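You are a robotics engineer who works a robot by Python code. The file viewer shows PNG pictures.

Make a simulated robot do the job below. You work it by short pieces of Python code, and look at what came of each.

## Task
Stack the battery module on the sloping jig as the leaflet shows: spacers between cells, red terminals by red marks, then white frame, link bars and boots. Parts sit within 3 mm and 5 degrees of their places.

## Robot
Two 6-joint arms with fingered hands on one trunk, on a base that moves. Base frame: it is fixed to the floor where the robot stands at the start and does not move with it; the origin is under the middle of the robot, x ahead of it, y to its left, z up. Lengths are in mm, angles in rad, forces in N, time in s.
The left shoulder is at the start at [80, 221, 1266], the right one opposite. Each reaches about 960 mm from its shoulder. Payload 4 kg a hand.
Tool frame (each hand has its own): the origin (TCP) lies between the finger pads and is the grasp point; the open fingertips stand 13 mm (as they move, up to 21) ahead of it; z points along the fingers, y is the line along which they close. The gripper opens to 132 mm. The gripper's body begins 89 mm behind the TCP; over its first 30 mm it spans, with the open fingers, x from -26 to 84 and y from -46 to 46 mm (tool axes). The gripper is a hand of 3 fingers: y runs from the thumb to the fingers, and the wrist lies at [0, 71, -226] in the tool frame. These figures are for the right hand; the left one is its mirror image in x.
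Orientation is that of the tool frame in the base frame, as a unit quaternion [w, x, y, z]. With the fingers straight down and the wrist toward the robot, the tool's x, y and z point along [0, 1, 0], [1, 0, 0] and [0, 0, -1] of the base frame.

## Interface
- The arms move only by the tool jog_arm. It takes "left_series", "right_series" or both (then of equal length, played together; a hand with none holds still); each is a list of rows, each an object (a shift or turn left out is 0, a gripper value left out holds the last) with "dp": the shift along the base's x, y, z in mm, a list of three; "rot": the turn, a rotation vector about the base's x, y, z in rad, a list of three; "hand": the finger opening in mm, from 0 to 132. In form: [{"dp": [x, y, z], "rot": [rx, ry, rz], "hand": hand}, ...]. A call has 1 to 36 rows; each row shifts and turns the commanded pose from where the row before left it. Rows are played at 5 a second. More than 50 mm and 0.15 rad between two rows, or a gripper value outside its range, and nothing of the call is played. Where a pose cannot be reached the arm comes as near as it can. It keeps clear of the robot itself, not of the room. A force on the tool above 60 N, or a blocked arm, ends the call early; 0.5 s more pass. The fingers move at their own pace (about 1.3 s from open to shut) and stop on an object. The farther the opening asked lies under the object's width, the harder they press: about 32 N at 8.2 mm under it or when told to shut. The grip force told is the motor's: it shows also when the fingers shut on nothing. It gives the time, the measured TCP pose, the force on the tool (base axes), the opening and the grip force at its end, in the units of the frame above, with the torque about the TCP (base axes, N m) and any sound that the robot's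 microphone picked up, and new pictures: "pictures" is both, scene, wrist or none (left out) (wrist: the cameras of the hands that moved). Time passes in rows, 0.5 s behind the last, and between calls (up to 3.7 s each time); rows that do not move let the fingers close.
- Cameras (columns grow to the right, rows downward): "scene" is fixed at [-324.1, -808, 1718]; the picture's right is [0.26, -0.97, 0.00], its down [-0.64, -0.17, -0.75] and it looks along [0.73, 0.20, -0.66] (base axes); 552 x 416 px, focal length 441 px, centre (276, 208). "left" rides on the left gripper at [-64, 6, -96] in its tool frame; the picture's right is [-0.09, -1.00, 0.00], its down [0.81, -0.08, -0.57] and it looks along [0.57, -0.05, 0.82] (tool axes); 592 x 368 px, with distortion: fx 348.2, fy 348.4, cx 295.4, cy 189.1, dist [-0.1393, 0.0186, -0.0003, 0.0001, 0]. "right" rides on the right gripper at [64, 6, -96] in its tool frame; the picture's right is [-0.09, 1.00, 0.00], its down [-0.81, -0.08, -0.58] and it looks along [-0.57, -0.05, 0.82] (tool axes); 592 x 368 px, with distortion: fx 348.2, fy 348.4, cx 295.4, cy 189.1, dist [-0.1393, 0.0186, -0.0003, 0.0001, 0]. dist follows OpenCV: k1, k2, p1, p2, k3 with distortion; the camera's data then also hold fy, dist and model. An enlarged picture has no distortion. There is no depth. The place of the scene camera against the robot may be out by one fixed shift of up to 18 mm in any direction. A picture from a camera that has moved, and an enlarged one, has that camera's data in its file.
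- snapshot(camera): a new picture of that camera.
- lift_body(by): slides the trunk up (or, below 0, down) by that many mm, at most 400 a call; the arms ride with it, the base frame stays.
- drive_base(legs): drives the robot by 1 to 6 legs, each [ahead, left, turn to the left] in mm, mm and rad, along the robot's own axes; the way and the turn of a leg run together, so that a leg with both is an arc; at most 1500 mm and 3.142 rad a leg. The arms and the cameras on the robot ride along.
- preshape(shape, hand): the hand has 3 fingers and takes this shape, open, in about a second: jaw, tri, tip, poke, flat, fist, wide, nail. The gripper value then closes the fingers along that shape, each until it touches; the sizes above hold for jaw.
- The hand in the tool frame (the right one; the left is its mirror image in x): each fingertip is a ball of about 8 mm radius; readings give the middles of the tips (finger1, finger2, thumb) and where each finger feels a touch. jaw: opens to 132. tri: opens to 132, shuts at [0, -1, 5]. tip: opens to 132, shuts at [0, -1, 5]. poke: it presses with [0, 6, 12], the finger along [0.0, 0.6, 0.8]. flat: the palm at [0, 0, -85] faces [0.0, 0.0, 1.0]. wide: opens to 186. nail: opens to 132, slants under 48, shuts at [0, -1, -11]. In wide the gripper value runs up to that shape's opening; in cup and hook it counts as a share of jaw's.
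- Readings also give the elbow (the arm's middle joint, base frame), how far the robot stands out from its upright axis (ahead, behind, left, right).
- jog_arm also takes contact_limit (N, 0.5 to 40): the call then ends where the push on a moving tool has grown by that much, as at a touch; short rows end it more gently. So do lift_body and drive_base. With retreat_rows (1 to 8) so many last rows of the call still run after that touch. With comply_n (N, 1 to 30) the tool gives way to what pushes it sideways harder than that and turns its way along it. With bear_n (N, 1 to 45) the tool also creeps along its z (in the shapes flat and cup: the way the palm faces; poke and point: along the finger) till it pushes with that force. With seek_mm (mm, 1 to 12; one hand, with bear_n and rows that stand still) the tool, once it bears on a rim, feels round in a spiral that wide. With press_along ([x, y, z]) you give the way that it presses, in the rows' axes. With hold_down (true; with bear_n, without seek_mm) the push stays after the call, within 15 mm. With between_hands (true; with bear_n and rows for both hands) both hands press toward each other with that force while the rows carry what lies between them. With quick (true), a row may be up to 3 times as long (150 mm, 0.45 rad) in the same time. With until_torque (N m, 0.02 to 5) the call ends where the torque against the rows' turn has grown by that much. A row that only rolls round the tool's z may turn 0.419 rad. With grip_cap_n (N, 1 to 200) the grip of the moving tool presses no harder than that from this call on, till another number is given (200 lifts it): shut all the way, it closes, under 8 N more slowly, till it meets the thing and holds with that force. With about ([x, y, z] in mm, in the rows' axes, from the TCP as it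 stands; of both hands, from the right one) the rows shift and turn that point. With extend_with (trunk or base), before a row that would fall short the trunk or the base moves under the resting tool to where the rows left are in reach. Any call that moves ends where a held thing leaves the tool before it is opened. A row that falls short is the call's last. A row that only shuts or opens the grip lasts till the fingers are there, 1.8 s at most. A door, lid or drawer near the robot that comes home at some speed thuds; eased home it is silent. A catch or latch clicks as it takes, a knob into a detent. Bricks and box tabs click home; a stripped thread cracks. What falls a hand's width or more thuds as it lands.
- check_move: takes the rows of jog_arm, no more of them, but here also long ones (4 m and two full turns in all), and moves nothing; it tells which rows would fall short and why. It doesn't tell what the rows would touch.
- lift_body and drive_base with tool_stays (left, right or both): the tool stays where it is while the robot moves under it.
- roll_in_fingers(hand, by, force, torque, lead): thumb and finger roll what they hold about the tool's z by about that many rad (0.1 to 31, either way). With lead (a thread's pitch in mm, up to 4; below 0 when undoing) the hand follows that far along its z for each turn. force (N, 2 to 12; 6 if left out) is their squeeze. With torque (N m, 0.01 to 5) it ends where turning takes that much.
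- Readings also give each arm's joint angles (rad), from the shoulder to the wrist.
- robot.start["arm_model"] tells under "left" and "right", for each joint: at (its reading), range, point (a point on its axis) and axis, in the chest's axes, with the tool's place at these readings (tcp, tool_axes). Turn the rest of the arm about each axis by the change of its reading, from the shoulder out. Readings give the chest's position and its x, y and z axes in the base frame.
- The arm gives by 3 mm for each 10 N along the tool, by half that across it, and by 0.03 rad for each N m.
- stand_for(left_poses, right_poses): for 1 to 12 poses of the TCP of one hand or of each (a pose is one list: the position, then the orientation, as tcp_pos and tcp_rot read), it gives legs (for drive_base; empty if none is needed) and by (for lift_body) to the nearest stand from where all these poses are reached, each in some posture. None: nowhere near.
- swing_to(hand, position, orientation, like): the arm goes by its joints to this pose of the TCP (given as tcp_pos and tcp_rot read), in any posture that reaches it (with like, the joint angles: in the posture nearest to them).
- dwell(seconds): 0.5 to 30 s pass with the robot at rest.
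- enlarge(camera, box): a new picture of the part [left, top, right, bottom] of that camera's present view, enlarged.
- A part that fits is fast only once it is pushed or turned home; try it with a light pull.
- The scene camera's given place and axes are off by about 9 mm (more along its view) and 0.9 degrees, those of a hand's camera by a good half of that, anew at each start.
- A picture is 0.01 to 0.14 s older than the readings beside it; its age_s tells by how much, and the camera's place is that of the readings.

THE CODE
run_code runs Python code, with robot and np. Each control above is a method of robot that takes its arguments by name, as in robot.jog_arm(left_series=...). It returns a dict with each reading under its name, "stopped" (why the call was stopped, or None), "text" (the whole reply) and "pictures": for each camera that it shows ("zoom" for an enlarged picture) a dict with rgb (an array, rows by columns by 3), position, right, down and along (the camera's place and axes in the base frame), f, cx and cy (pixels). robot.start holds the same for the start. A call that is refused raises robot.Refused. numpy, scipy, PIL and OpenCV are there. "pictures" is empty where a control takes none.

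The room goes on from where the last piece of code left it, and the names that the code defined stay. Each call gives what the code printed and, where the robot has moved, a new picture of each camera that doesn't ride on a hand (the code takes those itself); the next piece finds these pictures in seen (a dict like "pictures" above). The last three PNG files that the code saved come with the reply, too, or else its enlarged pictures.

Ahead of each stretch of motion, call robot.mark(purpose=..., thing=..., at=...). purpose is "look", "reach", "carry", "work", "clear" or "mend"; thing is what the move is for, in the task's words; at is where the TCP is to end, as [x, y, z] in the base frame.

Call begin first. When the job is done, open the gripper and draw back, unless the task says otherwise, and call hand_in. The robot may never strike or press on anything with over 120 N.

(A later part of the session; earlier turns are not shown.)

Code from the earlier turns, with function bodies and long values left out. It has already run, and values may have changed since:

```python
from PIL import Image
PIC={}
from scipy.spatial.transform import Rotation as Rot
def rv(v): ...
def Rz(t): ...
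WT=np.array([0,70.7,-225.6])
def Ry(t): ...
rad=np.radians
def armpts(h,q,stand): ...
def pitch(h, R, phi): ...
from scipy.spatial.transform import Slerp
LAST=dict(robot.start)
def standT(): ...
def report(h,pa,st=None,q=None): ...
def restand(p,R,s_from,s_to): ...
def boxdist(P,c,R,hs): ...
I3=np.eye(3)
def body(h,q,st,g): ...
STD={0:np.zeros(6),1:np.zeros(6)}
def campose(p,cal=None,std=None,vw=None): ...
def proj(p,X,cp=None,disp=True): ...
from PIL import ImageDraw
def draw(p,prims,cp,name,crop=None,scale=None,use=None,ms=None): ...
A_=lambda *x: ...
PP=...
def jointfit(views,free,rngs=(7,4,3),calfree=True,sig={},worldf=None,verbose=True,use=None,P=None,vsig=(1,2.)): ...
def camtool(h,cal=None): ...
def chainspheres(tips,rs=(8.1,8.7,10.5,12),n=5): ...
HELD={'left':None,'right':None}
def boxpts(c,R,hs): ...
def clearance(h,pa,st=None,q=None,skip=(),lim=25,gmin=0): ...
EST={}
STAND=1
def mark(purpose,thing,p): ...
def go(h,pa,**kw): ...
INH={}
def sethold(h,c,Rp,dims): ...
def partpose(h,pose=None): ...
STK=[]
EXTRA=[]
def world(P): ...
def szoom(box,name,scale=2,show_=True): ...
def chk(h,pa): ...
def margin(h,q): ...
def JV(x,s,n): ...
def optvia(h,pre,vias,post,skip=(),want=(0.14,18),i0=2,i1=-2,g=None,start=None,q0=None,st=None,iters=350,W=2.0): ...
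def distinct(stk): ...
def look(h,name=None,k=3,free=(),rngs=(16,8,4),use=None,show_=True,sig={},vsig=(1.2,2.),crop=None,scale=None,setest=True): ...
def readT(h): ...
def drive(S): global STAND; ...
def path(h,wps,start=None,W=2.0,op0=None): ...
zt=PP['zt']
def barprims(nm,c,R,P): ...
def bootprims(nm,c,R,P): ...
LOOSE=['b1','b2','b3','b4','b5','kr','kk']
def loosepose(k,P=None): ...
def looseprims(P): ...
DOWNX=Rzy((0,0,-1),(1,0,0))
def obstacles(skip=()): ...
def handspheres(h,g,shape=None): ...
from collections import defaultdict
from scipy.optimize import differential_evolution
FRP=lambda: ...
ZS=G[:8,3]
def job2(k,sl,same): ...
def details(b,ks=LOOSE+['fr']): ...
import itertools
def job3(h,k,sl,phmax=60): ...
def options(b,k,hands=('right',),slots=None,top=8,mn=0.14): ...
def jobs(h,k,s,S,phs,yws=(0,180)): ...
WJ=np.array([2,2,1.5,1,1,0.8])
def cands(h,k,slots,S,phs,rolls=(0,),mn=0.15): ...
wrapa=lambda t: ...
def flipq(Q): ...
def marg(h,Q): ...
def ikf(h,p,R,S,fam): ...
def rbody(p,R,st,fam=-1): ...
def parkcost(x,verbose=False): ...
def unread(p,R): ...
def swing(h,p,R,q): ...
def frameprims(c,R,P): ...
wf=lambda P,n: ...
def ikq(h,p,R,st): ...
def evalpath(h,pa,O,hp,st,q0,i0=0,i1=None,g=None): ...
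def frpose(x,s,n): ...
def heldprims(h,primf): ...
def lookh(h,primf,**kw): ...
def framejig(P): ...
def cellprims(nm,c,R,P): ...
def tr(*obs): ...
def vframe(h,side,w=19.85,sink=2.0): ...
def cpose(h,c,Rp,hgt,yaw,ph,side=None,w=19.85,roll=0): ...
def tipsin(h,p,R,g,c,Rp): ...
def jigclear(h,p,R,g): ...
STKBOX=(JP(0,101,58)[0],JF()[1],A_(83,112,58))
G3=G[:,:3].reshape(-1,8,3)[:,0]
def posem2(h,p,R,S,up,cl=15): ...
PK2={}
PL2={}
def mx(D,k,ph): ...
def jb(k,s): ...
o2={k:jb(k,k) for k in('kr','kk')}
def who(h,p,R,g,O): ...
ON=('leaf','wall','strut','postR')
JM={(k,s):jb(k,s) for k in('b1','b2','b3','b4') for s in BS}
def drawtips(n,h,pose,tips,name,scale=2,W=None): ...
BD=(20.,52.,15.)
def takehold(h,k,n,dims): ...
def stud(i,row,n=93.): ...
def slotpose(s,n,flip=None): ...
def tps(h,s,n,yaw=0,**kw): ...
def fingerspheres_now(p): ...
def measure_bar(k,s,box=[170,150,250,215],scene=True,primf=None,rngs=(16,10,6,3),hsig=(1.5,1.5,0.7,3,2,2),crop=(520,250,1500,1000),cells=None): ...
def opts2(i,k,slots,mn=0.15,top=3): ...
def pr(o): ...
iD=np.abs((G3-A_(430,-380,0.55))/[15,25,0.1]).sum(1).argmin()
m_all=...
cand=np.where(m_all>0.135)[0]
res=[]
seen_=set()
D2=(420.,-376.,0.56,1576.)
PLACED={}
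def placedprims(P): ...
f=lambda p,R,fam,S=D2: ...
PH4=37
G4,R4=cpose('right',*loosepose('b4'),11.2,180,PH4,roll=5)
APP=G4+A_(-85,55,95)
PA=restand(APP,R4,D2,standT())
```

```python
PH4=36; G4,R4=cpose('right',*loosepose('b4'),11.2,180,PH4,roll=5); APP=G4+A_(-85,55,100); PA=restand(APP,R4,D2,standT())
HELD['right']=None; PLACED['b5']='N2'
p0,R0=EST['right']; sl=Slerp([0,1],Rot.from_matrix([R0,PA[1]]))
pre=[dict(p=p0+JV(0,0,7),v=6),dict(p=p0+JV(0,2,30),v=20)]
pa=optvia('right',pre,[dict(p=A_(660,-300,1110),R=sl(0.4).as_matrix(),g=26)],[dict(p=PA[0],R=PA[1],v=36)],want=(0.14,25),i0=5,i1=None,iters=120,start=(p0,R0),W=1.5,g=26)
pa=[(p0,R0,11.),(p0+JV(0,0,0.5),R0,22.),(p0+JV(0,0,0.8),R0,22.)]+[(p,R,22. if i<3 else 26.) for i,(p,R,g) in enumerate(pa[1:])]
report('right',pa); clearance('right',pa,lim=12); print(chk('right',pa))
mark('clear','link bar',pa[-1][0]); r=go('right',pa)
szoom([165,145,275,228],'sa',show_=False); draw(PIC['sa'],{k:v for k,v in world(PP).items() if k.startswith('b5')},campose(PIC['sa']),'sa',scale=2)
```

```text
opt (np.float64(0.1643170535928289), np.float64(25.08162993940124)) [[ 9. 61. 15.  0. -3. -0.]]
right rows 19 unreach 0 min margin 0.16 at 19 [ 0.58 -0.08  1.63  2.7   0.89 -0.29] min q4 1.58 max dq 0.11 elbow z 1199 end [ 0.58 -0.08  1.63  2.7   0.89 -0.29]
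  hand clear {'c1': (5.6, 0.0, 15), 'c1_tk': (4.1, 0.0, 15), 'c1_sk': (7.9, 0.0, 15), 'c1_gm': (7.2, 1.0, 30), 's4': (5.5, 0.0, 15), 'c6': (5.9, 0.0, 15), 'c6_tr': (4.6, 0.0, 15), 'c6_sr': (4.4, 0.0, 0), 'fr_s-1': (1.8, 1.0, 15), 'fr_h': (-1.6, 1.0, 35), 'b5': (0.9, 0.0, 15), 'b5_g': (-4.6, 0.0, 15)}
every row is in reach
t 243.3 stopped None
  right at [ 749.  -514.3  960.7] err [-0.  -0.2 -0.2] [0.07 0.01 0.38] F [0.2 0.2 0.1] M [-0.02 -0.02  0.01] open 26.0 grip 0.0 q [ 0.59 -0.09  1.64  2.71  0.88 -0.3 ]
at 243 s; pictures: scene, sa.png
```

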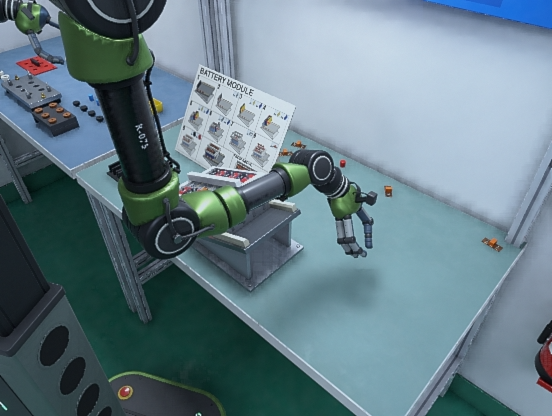

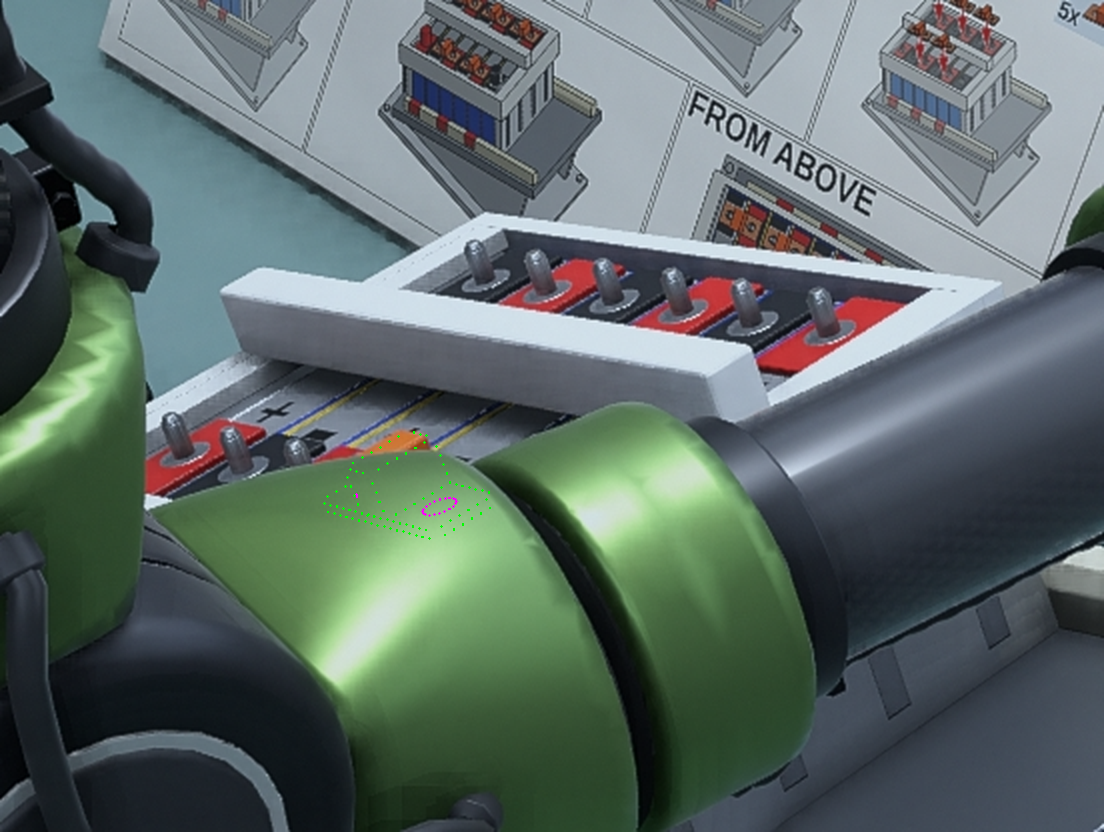

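```python
szoom([278,132,318,162],'Z1',show_=False); szoom([325,148,361,175],'Z5',show_=False); szoom([370,177,406,204],'Z6',show_=False)
jointfit(['Z1','Z5','Z6','r53'],['b1_a','b1_b','b1_yaw','b2_a','b2_b','b2_yaw','b3_a','b3_b','b3_yaw','kr_a','kr_b','kk_a','kk_b','k_r','k_h'],rngs=(6,4,3),calfree=False,worldf=lambda P,n:{k:v for k,v in looseprims(P).items() if n=='r53' or k[:2]!='kk'},vsig=(1.5,3))
mark('reach','link bar',G4); r=drive(D2); print(r['text'].split('\n')[-3:])
n=look('left',use=distinct(STK+['fr']),rngs=(10,6,3),crop=(300,0,1500,700),scale=1.0)
```

```text
Z1 198 med 0.68 
Z5 30 med 0.45 
Z6 80 med 0.56 
r53 354 med 0.37 [ 0.37  0.28 -1.17 -1.26 -0.4   1.71]
{'b1_a': 1109.6, 'b1_b': -6.85, 'b1_yaw': 19.98, 'b2_a': 1039.16, 'b2_b': -6.69, 'b2_yaw': 50.5, 'b3_a': 1102.96, 'b3_b': -377.68, 'b3_yaw': -52.87, 'kr_a': 1116.65, 'kr_b': -193.23, 'kk_a': 1080.92, 'kk_b': 72.77, 'k_r': 9.02, 'k_h': 19.13}
leg [ 104.7  -286.64    0.11]
246.2 None [ 412.51 -372.29    0.56 1576.4 ]
left [ 732.   228.8 1225.4]
right [1005.2 -647.7  960.5]
['stands out: [661.0, 290.0, 596.0, 572.0]', 'chest position: [194.0, -520.7, 1576.4]', 'chest axes: [[0.9969, 0.0789, -0.0019], [-0.0789, 0.9969, -0.001], [0.0018, 0.0012, 1.0]]']
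l67 445 med 0.56 [ 1.23  1.07  1.25 -0.87 -1.86 -1.24]
{}
l67 tool seen [ 732.8  226.1 1226.1] vs est [ 0.8 -2.8  0.7] [-0.02 -0.04 -0.01]
at 246 s; pictures: scene, l67.png
```

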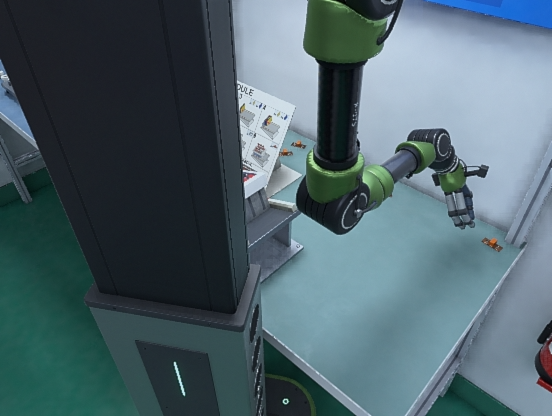

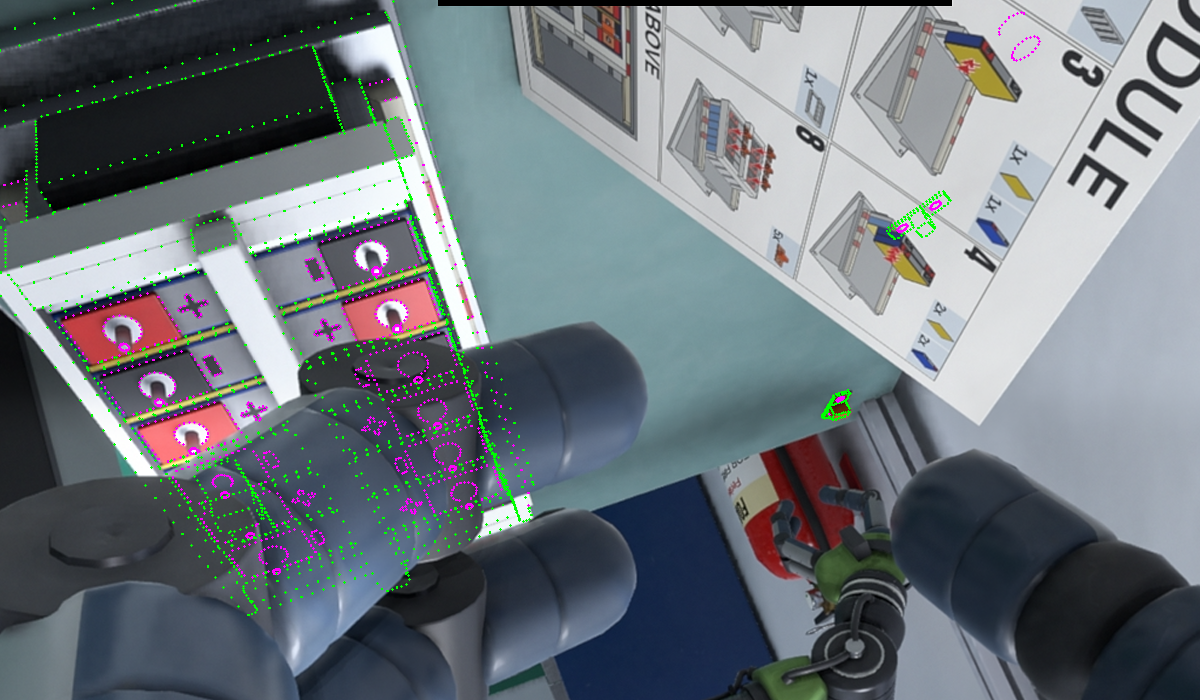

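```python
def postprims(P): return {'post':(A_(P['po_a'],P['po_b'],zt+150),I3,A_(P['po_w']/2,P['po_w']/2,150),'box')}
PP.update(po_a=1152.,po_b=-744.,po_w=40.); EXTRA.append(postprims)
n=look('right',use=lambda k:k[:2]=='b4',rngs=(20,10,5,3),vsig=(2.,2.))
szoom([440,190,530,258],'sb',show_=False); drawtips('sb','right',EST['right'],LAST['right_fingertips'],'sb',2)
```

```text
r68 100 med 0.34 [ 1.63 -0.84  0.1   0.41  0.55 -0.59]
{}
r68 tool seen [1004.1 -647.5  961.3] vs est [-1.1  0.1  0.8] [ 0.02 -0.1   0.01]
at 246 s; pictures: r68.png, sb.png
```

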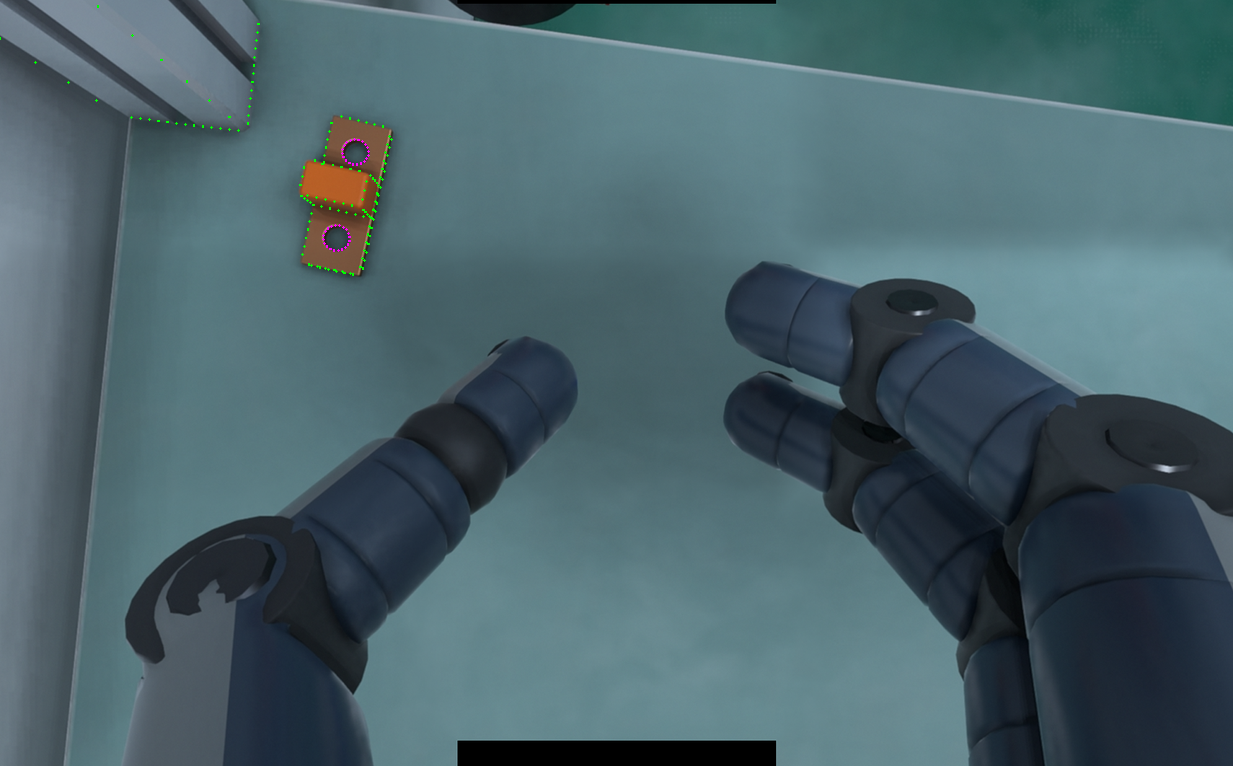

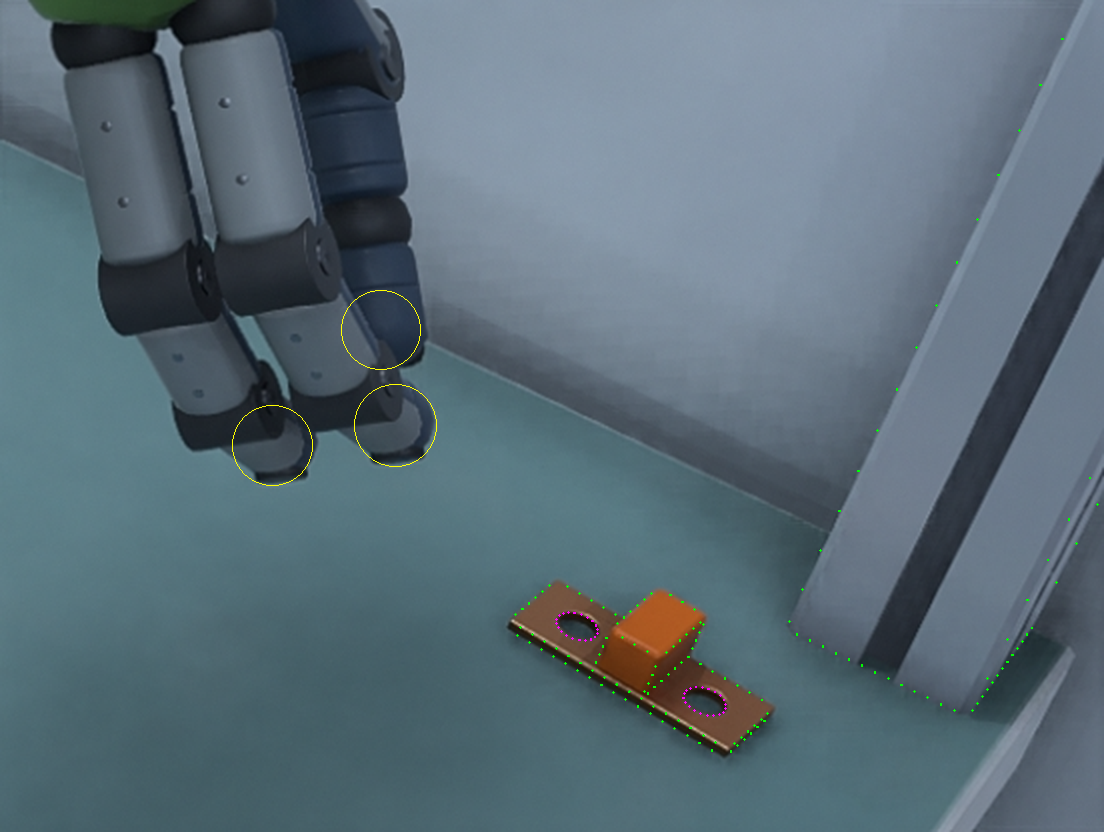

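```python
szoom([415,125,505,193],'sb',show_=False)
p=PIC['sb']; cp=campose(p); im=Image.fromarray(p['rgb']).resize((1380,1040),Image.LANCZOS); dr=ImageDraw.Draw(im); t,R=EST['right']
c,r_=handspheres('right',26); 
for X,rr in list(zip(c[-3:],r_[-3:]))+[(WT,60),(camtool('right')[0],2)]:
    X=t+R@X; uv=proj(p,X,cp,False)[0]*2.5; s=rr*p['f']/((X-cp[0])@cp[1][:,2])*2.5; dr.ellipse([uv[0]-s,uv[1]-s,uv[0]+s,uv[1]+s],outline=(255,255,0))
for ax,col in zip(range(3),('red','lime','cyan')):
    X=t+R@camtool('right')[0]; u=proj(p,np.array([X,X+R[:,ax]*20]),cp,False)*2.5; dr.line([tuple(u[0]),tuple(u[1])],fill=col,width=2)
im.save('a.png')
```

```text
at 246 s; pictures: a.png
```

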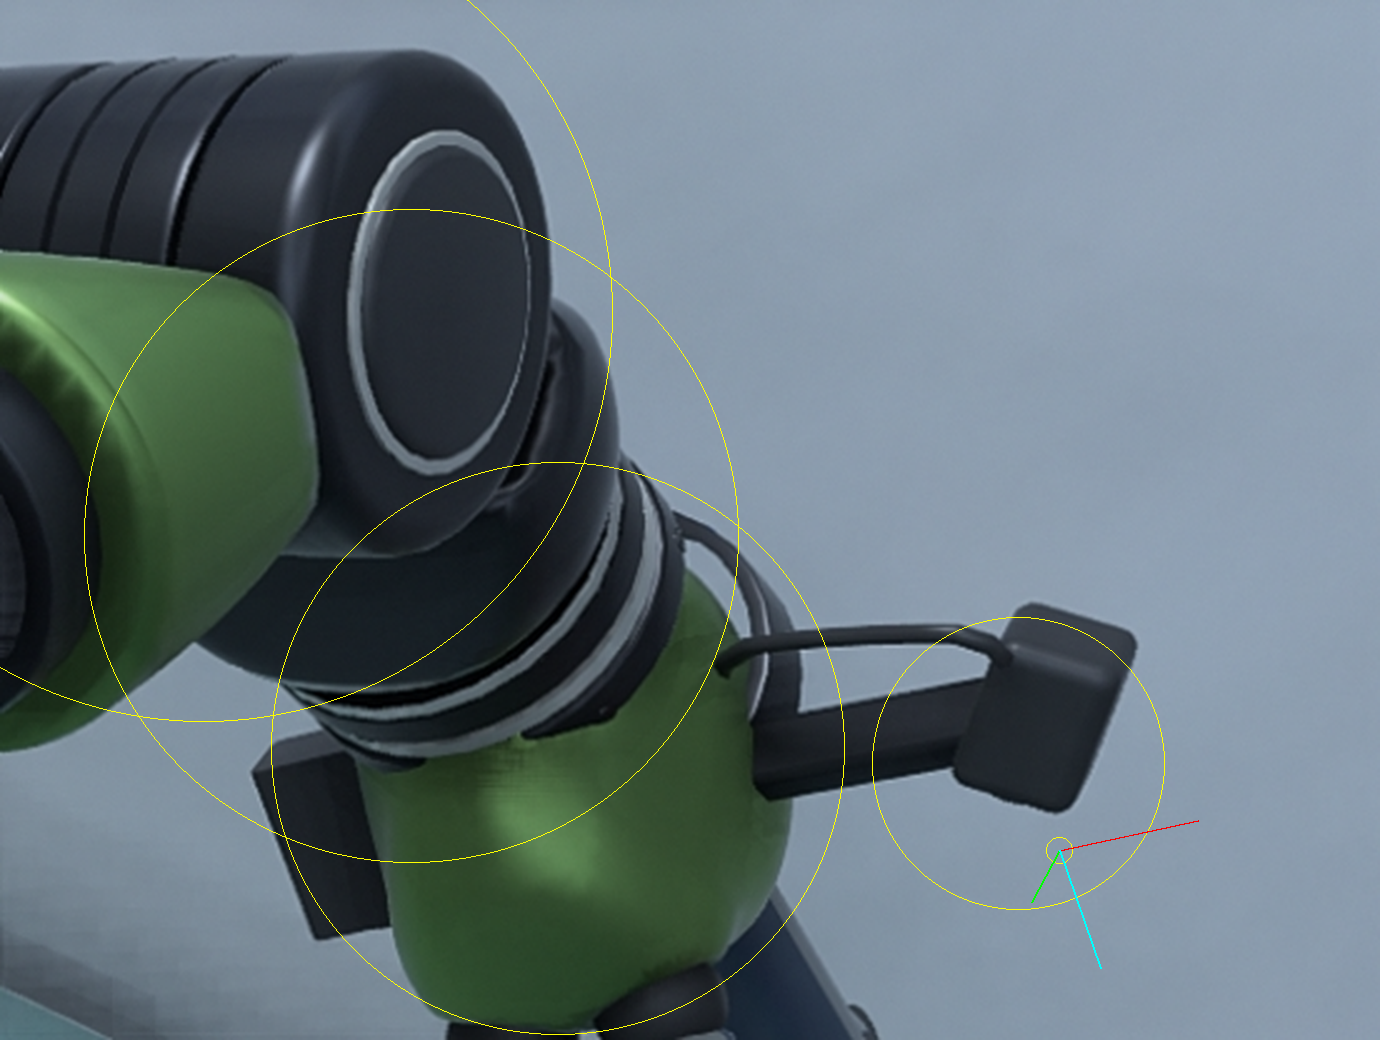

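```python
def handspheres(h,g,shape=None):
    sx=1 if h=='right' else -1
    C,r=chainspheres([(12,g/2+8,5),(-12,g/2+8,5),(0,-g/2-9,4.3)])
    return np.vstack([C,[[0,0,-123.],[sx*70,6,-114.],[0,26,-172.]]]),np.r_[r,44,22,48]
EXTRA.remove(postprims)
# carry the stand's offset over from this picture
d=EST['right'][0]-(readT('right')[0]+STD[STAND][:3]); print(d)
for ph in(36,38): print(who('right',*cpose('right',*loosepose('b4'),11.2,180,ph,roll=5),24,ON))
PH4=37; G4,R4=cpose('right',*loosepose('b4'),11.2,180,PH4,roll=5)
pa=path('right',[dict(p=G4+A_(-22,14,42),R=R4,v=30,g=24),dict(p=G4+A_(-4,3,20),v=12)],W=1.5,start=EST['right']); report('right',pa); clearance('right',pa,lim=25)
r=go('right',pa)
def pickview(k,box,crop=(560,250,1500,950),w=19.85,use=None):
    n=look('right',use=use or (lambda q:q[:2]==k),rngs=(24,12,6,3),show_=False,vsig=(1.5,2.))
    draw(PIC[n],world(PP),campose(PIC[n]),n,crop,1.0)
    if box: szoom(box,'sb',show_=False); drawtips('sb','right',EST['right'],LAST['right_fingertips'],'sb',2)
    print('tips',tipsin('right',*EST['right'],15,*loosepose(k)).tolist()); return n
n=pickview('b4',[455,207,521,257])
```

```text
[-1.08  0.13  0.79]
('postR', 46, 11)
('postR', 30, 12)
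right rows 8 unreach 0 min margin 0.16 at 0 [ 0.58 -0.09  1.64  2.7   0.89 -0.29] min q4 0.97 max dq 0.13 elbow z 1200 end [ 0.7   0.26  0.97  2.59  0.55 -0.2 ]
  hand clear {'b4': (22.2, 8.0, 30), 'b4_g': (10.2, 8.0, 30), 'table': (22.4, 8.0, 15), 'postR': (16.9, 8.0, 30)}
t 248.2 stopped None
  right at [1096.1 -704.9  880.7] err [ 2.3  0.  -0.6] [0.09 0.3  0.21] F [-0.2  0.4 -0.4] M [-0.01  0.   -0.02] open 24.0 grip 0.0 q [ 0.7   0.25  0.98  2.61  0.55 -0.23]
r69 96 med 0.90 [ 2.03 -0.54  0.74  0.11  0.63 -0.59]
{}
r69 tool seen [1093.3 -704.4  880.4] vs est [-1.9  0.5 -0.5] [0.22 0.39 0.25]
tips [[-14.6, -15.2, 42.9], [-22.0, 2.9, 29.0], [12.1, 3.1, 31.7]]
at 248 s; pictures: scene, r69.png, sb.png
```

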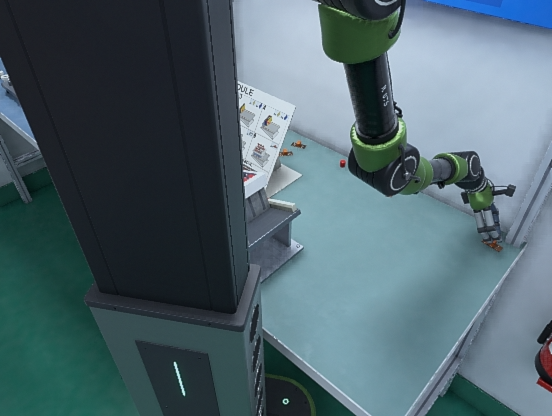

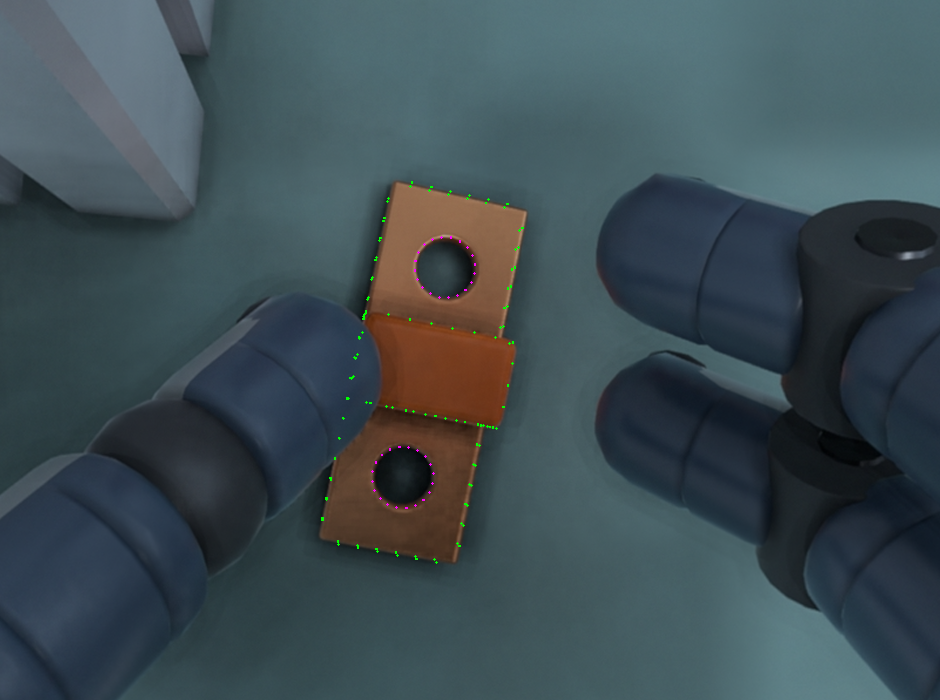

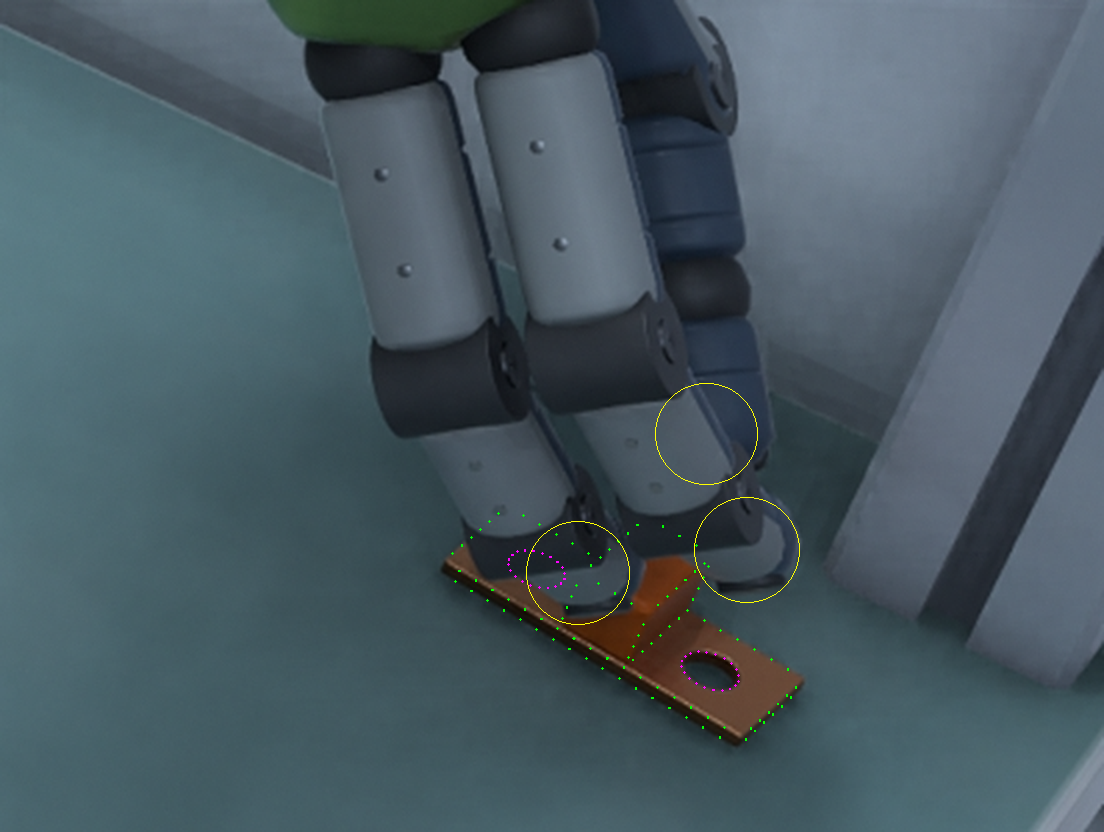

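```python
EST['right']=(EST['right'][0]+A_(0.7,0,0.7),EST['right'][1])
pa=path('right',[dict(p=G4+A_(0,0,12),R=R4,v=8),dict(p=G4,v=5)],W=1.0,start=EST['right'])
r=go('right',pa,contact_limit=4); n=pickview('b4',[455,207,521,257])
```

```text
t 250.0 stopped None
  right at [1098.8 -707.9  859.7] err [ 1.   0.  -1.6] [-0.28 -0.11 -0.34] F [-0.3 -0.4  0.2] M [-0.03  0.01 -0.01] open 24.0 grip 0.1 q [ 0.71  0.31  0.82  2.5   0.47 -0.1 ]
r70 106 med 0.55 [ 2.33  0.42  1.44 -0.4   0.34 -1.33]
{}
r70 tool seen [1096.9 -708.1  859.4] vs est [-1.5 -0.3 -1. ] [-0.18 -0.08 -0.21]
tips [[-10.7, -18.4, 21.8], [-17.9, -0.3, 7.8], [16.2, -0.4, 10.8]]
at 250 s; pictures: scene, r70.png, sb.png
```

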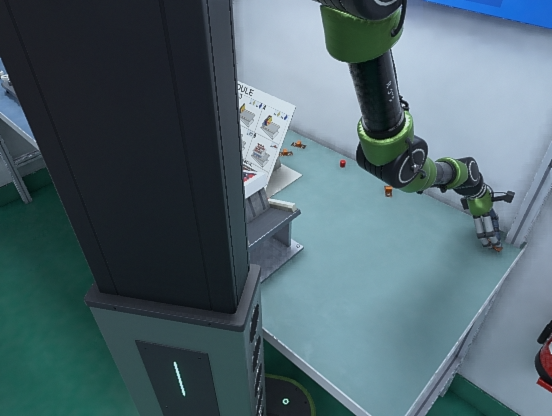

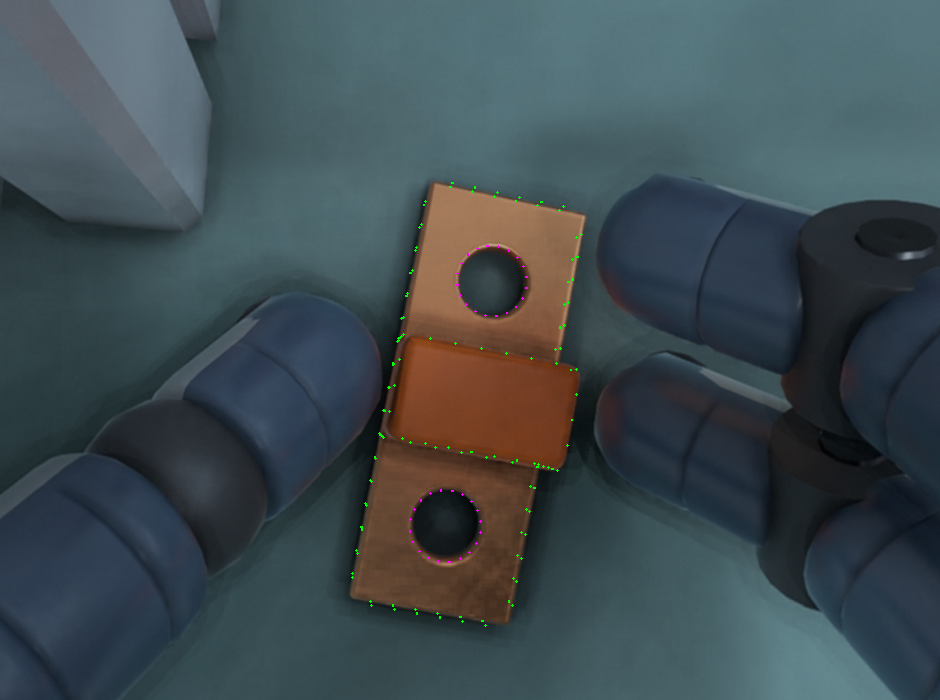

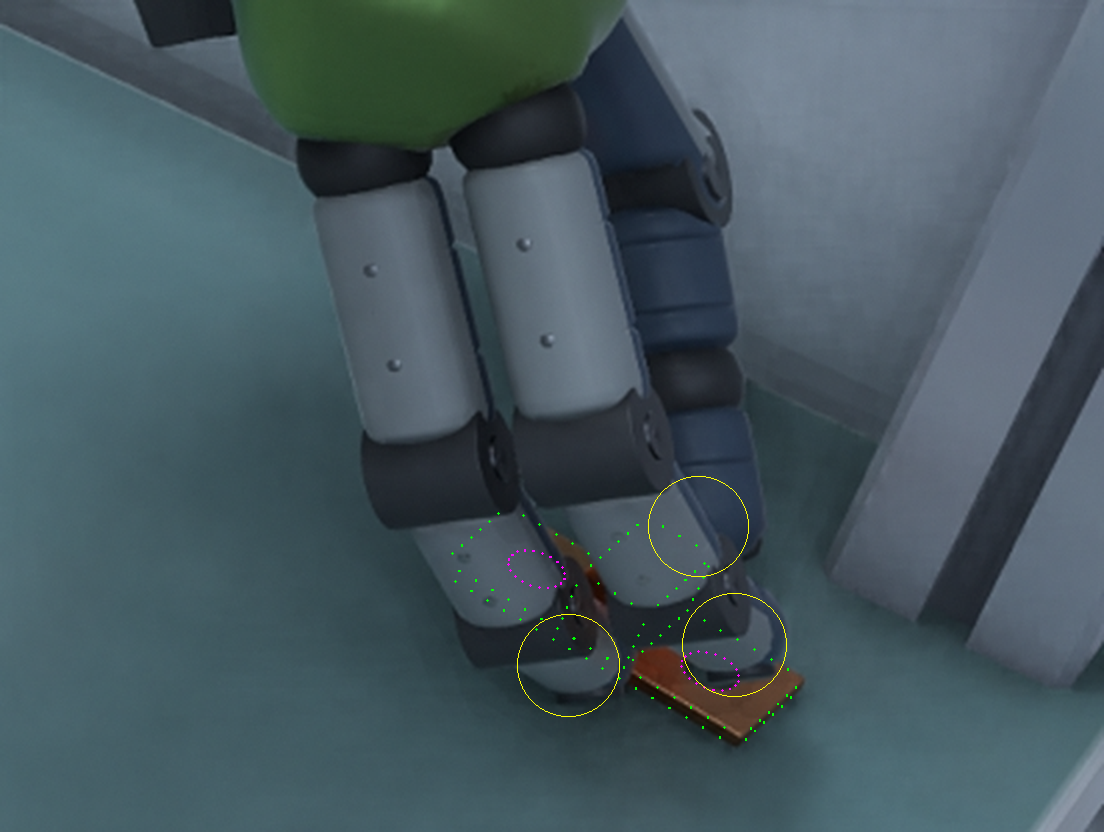

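```python
EST['right']=(G4.copy(),R4)
r=go('right',[(G4,R4,24.),(G4,R4,10.5)]); print(r['right_fingertips'])
n=look('right',use=lambda k:k[:2]=='b4',rngs=(20,12,6,3),crop=(560,250,1500,950),scale=1,setest=False,vsig=(2,2))
```

```text
t 251.0 stopped None
  right at [1099.  -708.1  859.7] err [ 1.2 -0.2 -1.6] [-0.28 -0.11 -0.34] F [ 1.2  0.4 -0.3] M [ 0.01  0.   -0.01] open 15.4 grip 15.8 q [ 0.71  0.31  0.82  2.5   0.47 -0.1 ]
  > left_mean force: [0.18, 0.07, 0.06]
  > right_mean force: [0.51, -0.12, 0.12]
  > right_touch: [-, [-9.7, 13.0, 4.2], [-1.8, -6.0, 3.1]]
[[12.0, 7.7, 1.3], [-12.5, 17.5, 6.2], [-0.4, -12.1, 1.9]]
r71 54 med 0.63 [ 0.81  0.39  1.33 -0.03  0.1   0.5 ]
{}
r71 tool seen [1098.8 -708.3  859.3] vs est [ 0.2 -0.3 -1. ] [-0.21 -0.08 -0.31]
at 251 s; pictures: scene, r71.png
```

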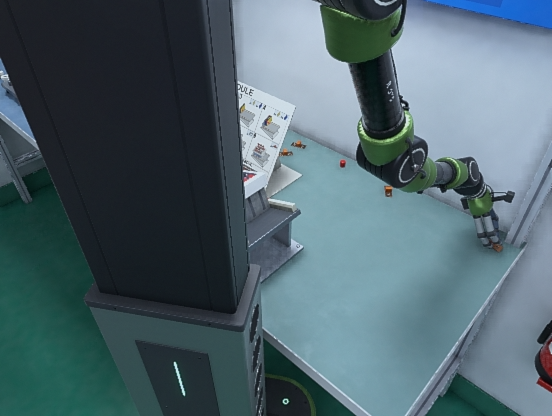

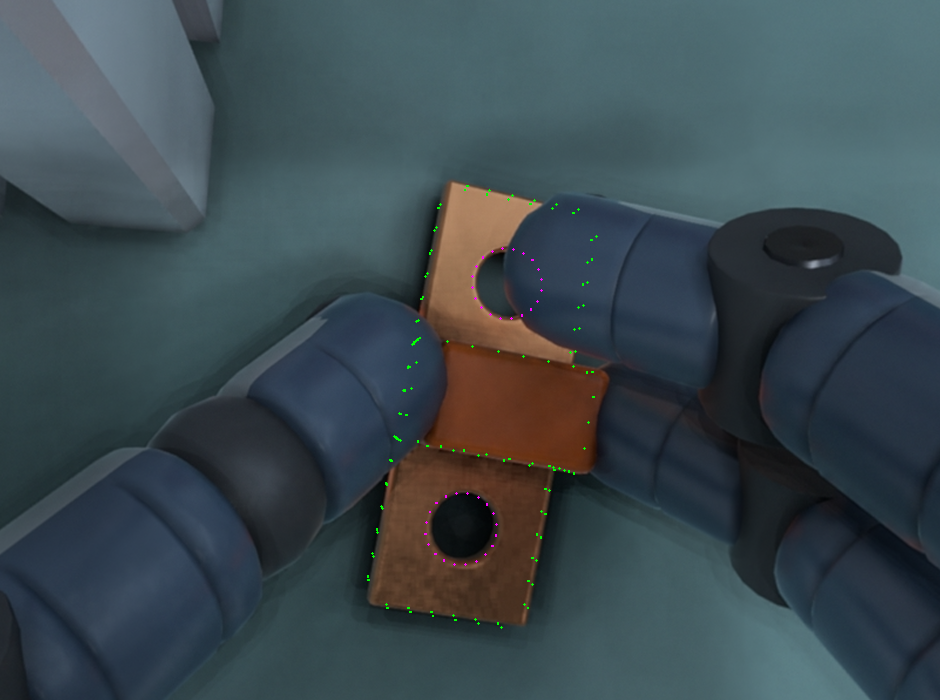

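```python
takehold('right','b4','r71',BD)
# the bar has rolled to the pinch axis
c,R=partpose('right'); piv=c+R@A_(0,0,11); R=R@Ry(rad(-4.5)); sethold('right',piv-R@A_(0,0,11),R,BD)
print(np.degrees(Rot.from_matrix(INH['right'][1].T@(pitch('right',DOWNX,rad(PH4))@vframe('right',-1)[1].T).T@Rz(np.pi).T).as_rotvec()))
def jcheck(h,qa,qb,g,st=None,n=20,show=True):
    st=st or standT(); O=obstacles(); worst=(999,)
    for i in range(n+1):
        q=qa+(qb-qa)*i/n; c,r=body(h,q,st,g); P,p,R=armpts(h,q,st)
        if HELD[h]: hp=boxpts(*HELD[h])[::3]@R.T+p; c=np.vstack([c,hp]); r=np.r_[r,np.zeros(len(hp))]
        dd={k:(boxdist(c,*o)-r).min() for k,o in O.items()}; k=min(dd,key=dd.get); 
        if show and i%2==0: print(i,p.round(),k,round(dd[k]),'leaf',round(dd['leaf']),'margin %.2f'%margin(h,q))
        worst=min(worst,(round(dd[k]),k,i))
    return worst
LIFT=G4+A_(-60,45,105); qa=ikf('right',LIFT,R4,standT(),1)[0][0]
e=tps('right','N1',135,yaw=180); qb,mb=ikf('right',e['p'],e['R'],standT(),-1); qb=qb[0]; print(qa,qb,mb)
print(jcheck('right',qa,qb,15))
```

```text
[-0.22 -0.61 -0.29]
[ 0.61 -0.    1.55  2.7   0.88 -0.32] [-0.89  0.09  1.77  0.66 -1.88  1.19] [0.13]
0 [1038. -663.  966.] postR 86 leaf 358 margin 0.17
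2 [1121. -599. 1021.] wall 28 leaf 304 margin 0.37
4 [1178. -494. 1084.] wall -17 leaf 249 margin 0.54
6 [1190. -359. 1145.] wall -26 leaf 194 margin 0.63
8 [1149. -214. 1189.] wall 8 leaf 128 margin 0.72
10 [1059.  -85. 1209.] leaf 78 leaf 78 margin 0.74
12 [ 936.    6. 1199.] leaf 62 leaf 62 margin 0.74
14 [ 807.   46. 1164.] strut 75 leaf 114 margin 0.75
16 [ 696.   37. 1117.] fr_h 122 leaf 175 margin 0.68
18 [ 621.   -8. 1071.] fr_h 63 leaf 227 margin 0.41
20 [ 586.  -73. 1043.] fr_h 33 leaf 247 margin 0.13
(-26, 'wall', 5)
at 251 s; pictures: none, as the robot has not moved
```

```python
st=standT(); Osub=[o for k,o in obstacles().items() if k in('table','leaf','wall','strut','postR','screen','deck')]+[STKBOX]
hs_,hr_=handspheres('right',15); hs_=np.vstack([hs_[::4],hs_[-3:],[[0,0,20]]]); hr_=np.r_[hr_[::4],hr_[-3:],28]
def segcost(qa,qb,n=12,skipend=0):
    cl=999;mm=9;ps=[]
    for i in range(n+1):
        q=qa+(qb-qa)*i/n; P,p,R=armpts('right',q,st); ps.append(p); mm=min(mm,margin('right',q))
        if i>n-skipend: continue
        c=np.vstack([hs_@R.T+p,P[2],(P[2]+P[4])/2,P[4]]); r=np.r_[hr_,75,50,58]
        cl=min(cl,min((boxdist(c,*o)-r).min() for o in Osub))
    ps=np.array(ps); d=ps[-1]-ps[0]; d/=np.linalg.norm(d); dev=np.linalg.norm((ps-ps[0])-np.outer((ps-ps[0])@d,d),axis=1).max()
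    return cl,mm,np.linalg.norm(np.diff(ps,axis=0),axis=1).sum(),dev
q1=ikf('right',G4+A_(-35,25,65),R4,st,1)[0][0]
e=tps('right','N1',150,yaw=180); e['p']=e['p']+JV(25,10,0); qb,mb=ikf('right',e['p'],e['R'],st,-1); qb=qb[0]; print(qb,mb)
def cst(qm,v=False):
    a=segcost(q1,qm,6); b=segcost(qm,qb,14,skipend=2)
    if v: print(a,b)
    return 0.03*max(0,75-b[0])+0.03*max(0,35-a[0])+20*max(0,0.14-min(a[1],b[1]))+(a[2]+b[2])/400+0.02*max(0,b[3]-160)+0.1*(np.abs(qm-q1)+np.abs(qb-qm))@WJ+5*max(0,0.3-qm[4])
res=differential_evolution(cst,[(-0.9,0.7),(-0.6,0.3),(1.3,2.4),(0.6,2.7),(0.3,1.5),(-0.5,1.3)],seed=1,maxiter=25,popsize=8,tol=1e-4,polish=False); qm=res.x; print(qm,res.fun); cst(qm,True)
jcheck('right',q1,qm,15,n=8); jcheck('right',qm,qb,15)
```

```text
[-0.83  0.1   1.81  0.67 -1.95  1.17] [0.06]
[-0.71 -0.38  2.38  2.48  0.42  1.24] 6.46205623472266
(np.float64(35.8623235620194), np.float64(0.1832127099784282), np.float64(854.8619636274293), np.float64(169.66551844100317)) (np.float64(72.02038716789076), np.float64(0.05577465478840482), np.float64(487.24406169406996), np.float64(160.07999393339952))
0 [1063. -683.  926.] postR 55 leaf 376 margin 0.19
2 [1091. -493.  977.] wall 57 leaf 251 margin 0.23
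4 [1041. -304. 1050.] wall 114 leaf 146 margin 0.28
6 [ 914. -156. 1149.] leaf 36 leaf 36 margin 0.33
8 [ 737.  -89. 1270.] fr_h 205 leaf 237 margin 0.18
0 [ 737.  -89. 1270.] fr_h 205 leaf 237 margin 0.18
2 [ 730.  -62. 1300.] fr_h 214 leaf 247 margin 0.24
4 [ 707.  -37. 1321.] fr_h 202 leaf 270 margin 0.30
6 [ 673.  -16. 1326.] fr_h 193 leaf 298 margin 0.36
8 [ 634.    0. 1313.] fr_h 186 leaf 294 margin 0.41
10 [ 598.   11. 1283.] fr_h 178 leaf 286 margin 0.47
12 [ 571.   12. 1239.] fr_h 172 leaf 279 margin 0.53
14 [ 558.    5. 1187.] fr_h 164 leaf 274 margin 0.59
16 [ 561.  -14. 1134.] fr_h 129 leaf 271 margin 0.53
18 [ 580.  -41. 1090.] fr_h 79 leaf 271 margin 0.29
20 [ 611.  -76. 1061.] fr_h 36 leaf 235 margin 0.06
at 251 s; pictures: none, as the robot has not moved
```

```python
e=tps('right','N1',135,yaw=180); qb,mb=ikf('right',e['p'],e['R'],st,-1); qb=qb[0]
def cst(qm,v=False):
    a=segcost(q1,qm,8); b=segcost(qm,qb,14,skipend=2)
    if v: print(a,b)
    return 0.05*max(0,70-b[0])+0.05*max(0,45-a[0])+20*max(0,0.125-min(a[1],b[1]))+(a[2]+b[2])/200+0.02*max(0,b[3]-170)+0.1*(np.abs(qm-q1)+np.abs(qb-qm))@WJ+5*max(0,0.3-qm[4])
for seed in(1,2):
    res=differential_evolution(cst,[(-0.9,0.7),(-0.6,0.3),(1.0,2.2),(0.6,2.7),(0.3,1.6),(-0.5,1.5)],seed=seed,maxiter=30,popsize=8,tol=1e-4,polish=False); qm=res.x; print(qm,res.fun); cst(qm,True)
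    jcheck('right',q1,qm,15,n=8); jcheck('right',qm,qb,15,n=12)
```

```text
[-0.9  -0.56  2.13  2.18  0.86  0.19] 8.790271133805351
(np.float64(39.477074117940674), np.float64(0.12925631392582926), np.float64(531.2677396381644), np.float64(86.57675343671883)) (np.float64(45.31754748909432), np.float64(0.12925631392582926), np.float64(639.1597546912773), np.float64(173.55594881705292))
0 [1063. -683.  926.] postR 55 leaf 376 margin 0.19
2 [1039. -526.  942.] table 81 leaf 236 margin 0.31
4 [ 972. -406.  970.] table 108 leaf 165 margin 0.43
6 [ 885. -330. 1009.] fr_s1 73 leaf 139 margin 0.29
8 [ 798. -292. 1060.] fr_s1 65 leaf 163 margin 0.13
0 [ 798. -292. 1060.] fr_s1 65 leaf 163 margin 0.13
2 [ 784. -154. 1123.] fr_s1 71 leaf 121 margin 0.24
4 [ 716.  -51. 1176.] fr_h 103 leaf 206 margin 0.35
6 [ 624.    6. 1185.] fr_h 103 leaf 281 margin 0.46
8 [ 555.   16. 1144.] fr_h 117 leaf 279 margin 0.56
10 [ 541.  -14. 1081.] c3_sr 89 leaf 278 margin 0.59
12 [ 586.  -73. 1043.] fr_h 33 leaf 247 margin 0.13
[-0.73 -0.5   2.18  2.01  0.87  1.26] 8.885080526775699
(np.float64(39.477074117940674), np.float64(0.18594958769595715), np.float64(567.9540837073458), np.float64(81.9384295666239)) (np.float64(37.01999129014315), np.float64(0.1313863491920455), np.float64(552.6372584160328), np.float64(169.8885419898867))
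0 [1063. -683.  926.] postR 55 leaf 376 margin 0.19
2 [1045. -530.  945.] table 81 leaf 249 margin 0.35
4 [ 991. -402.  976.] table 107 leaf 180 margin 0.49
6 [ 911. -303. 1023.] railf 117 leaf 141 margin 0.34
8 [ 816. -236. 1088.] fr_s1 60 leaf 130 margin 0.19
0 [ 816. -236. 1088.] fr_s1 60 leaf 130 margin 0.19
2 [ 797. -124. 1147.] strut 103 leaf 124 margin 0.29
4 [ 731.  -39. 1181.] fr_h 121 leaf 196 margin 0.39
6 [ 649.    6. 1174.] fr_h 120 leaf 254 margin 0.48
8 [ 585.   11. 1131.] fr_h 119 leaf 268 margin 0.58
10 [ 563.  -19. 1077.] c3_sr 77 leaf 272 margin 0.59
12 [ 586.  -73. 1043.] fr_h 33 leaf 247 margin 0.13
at 251 s; pictures: none, as the robot has not moved
```

```python
q1=ikf('right',G4+A_(-25,15,45),R4,st,1)[0][0]
e=tps('right','N1',132,yaw=180); qb=ikf('right',e['p'],e['R'],st,-1)[0][0]
def cst(x,v=False):
    qm,qn=x[:6],x[6:]; a=segcost(q1,qm,4); b=segcost(qm,qn,10); c=segcost(qn,qb,8,skipend=2)
    if v: print(a,b,c)
    return 0.05*max(0,60-b[0])+0.05*max(0,25-a[0])+0.05*max(0,35-c[0])+20*max(0,0.125-min(a[1],b[1],c[1]))+(a[2]+b[2]+c[2])/200+0.02*max(0,b[3]-150)+0.15*(np.abs(qm-q1)+np.abs(qn-qm)+np.abs(qb-qn))@WJ+5*max(0,0.35-qm[4])+5*max(0,0.5+qn[4])
x=np.r_[0.55,-0.25,1.6,2.4,0.6,0.1, -0.3,-0.3,2.0,0.9,-1.2,1.1]; fx=cst(x); rng=np.random.default_rng(0); s=0.15
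for it in range(900):
    y=x+s*rng.normal(size=12)*(rng.random(12)<0.4); fy=cst(y)
    if fy<fx: x,fx=y,fy; s=min(0.3,s*1.3)
    else: s=max(0.03,s*0.97)
print(x,fx); cst(x,True); qm,qn=x[:6],x[6:]
jcheck('right',q1,qm,15,n=4); jcheck('right',qm,qn,15,n=12); jcheck('right',qn,qb,15,n=8)
```

```text
[-0.05 -0.23  1.63  1.63  0.42  0.2  -0.17 -0.23  2.07  1.36 -0.52  1.19] 7.714402660889553
(np.float64(19.47429285878286), np.float64(0.20761105265850555), np.float64(322.94275617730176), np.float64(25.117966890897534)) (np.float64(67.14864114957815), np.float64(0.45781947939596845), np.float64(359.5343536402271), np.float64(50.46747083014047)) (np.float64(34.97870371549672), np.float64(0.1370670784396142), np.float64(445.5208280517922), np.float64(78.50945565840196))
0 [1073. -693.  906.] postR 40 leaf 382 margin 0.21
2 [1089. -564.  969.] wall 64 leaf 251 margin 0.47
4 [1053. -411. 1051.] railf 99 leaf 174 margin 0.46
0 [1053. -411. 1051.] railf 99 leaf 174 margin 0.46
2 [1061. -356. 1078.] wall 104 leaf 146 margin 0.46
4 [1058. -302. 1108.] wall 103 leaf 122 margin 0.46
6 [1044. -250. 1138.] leaf 110 leaf 110 margin 0.46
8 [1020. -203. 1167.] leaf 85 leaf 85 margin 0.46
10 [ 986. -163. 1193.] leaf 76 leaf 76 margin 0.46
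12 [ 945. -133. 1215.] leaf 78 leaf 78 margin 0.46
0 [ 945. -133. 1215.] leaf 78 leaf 78 margin 0.46
2 [ 839.  -50. 1172.] strut 71 leaf 97 margin 0.54
4 [ 730.  -19. 1119.] strut 119 leaf 161 margin 0.62
6 [ 642.  -33. 1071.] fr_h 54 leaf 210 margin 0.47
8 [ 586.  -74. 1041.] c5_sk 30 leaf 246 margin 0.14
at 251 s; pictures: none, as the robot has not moved
```

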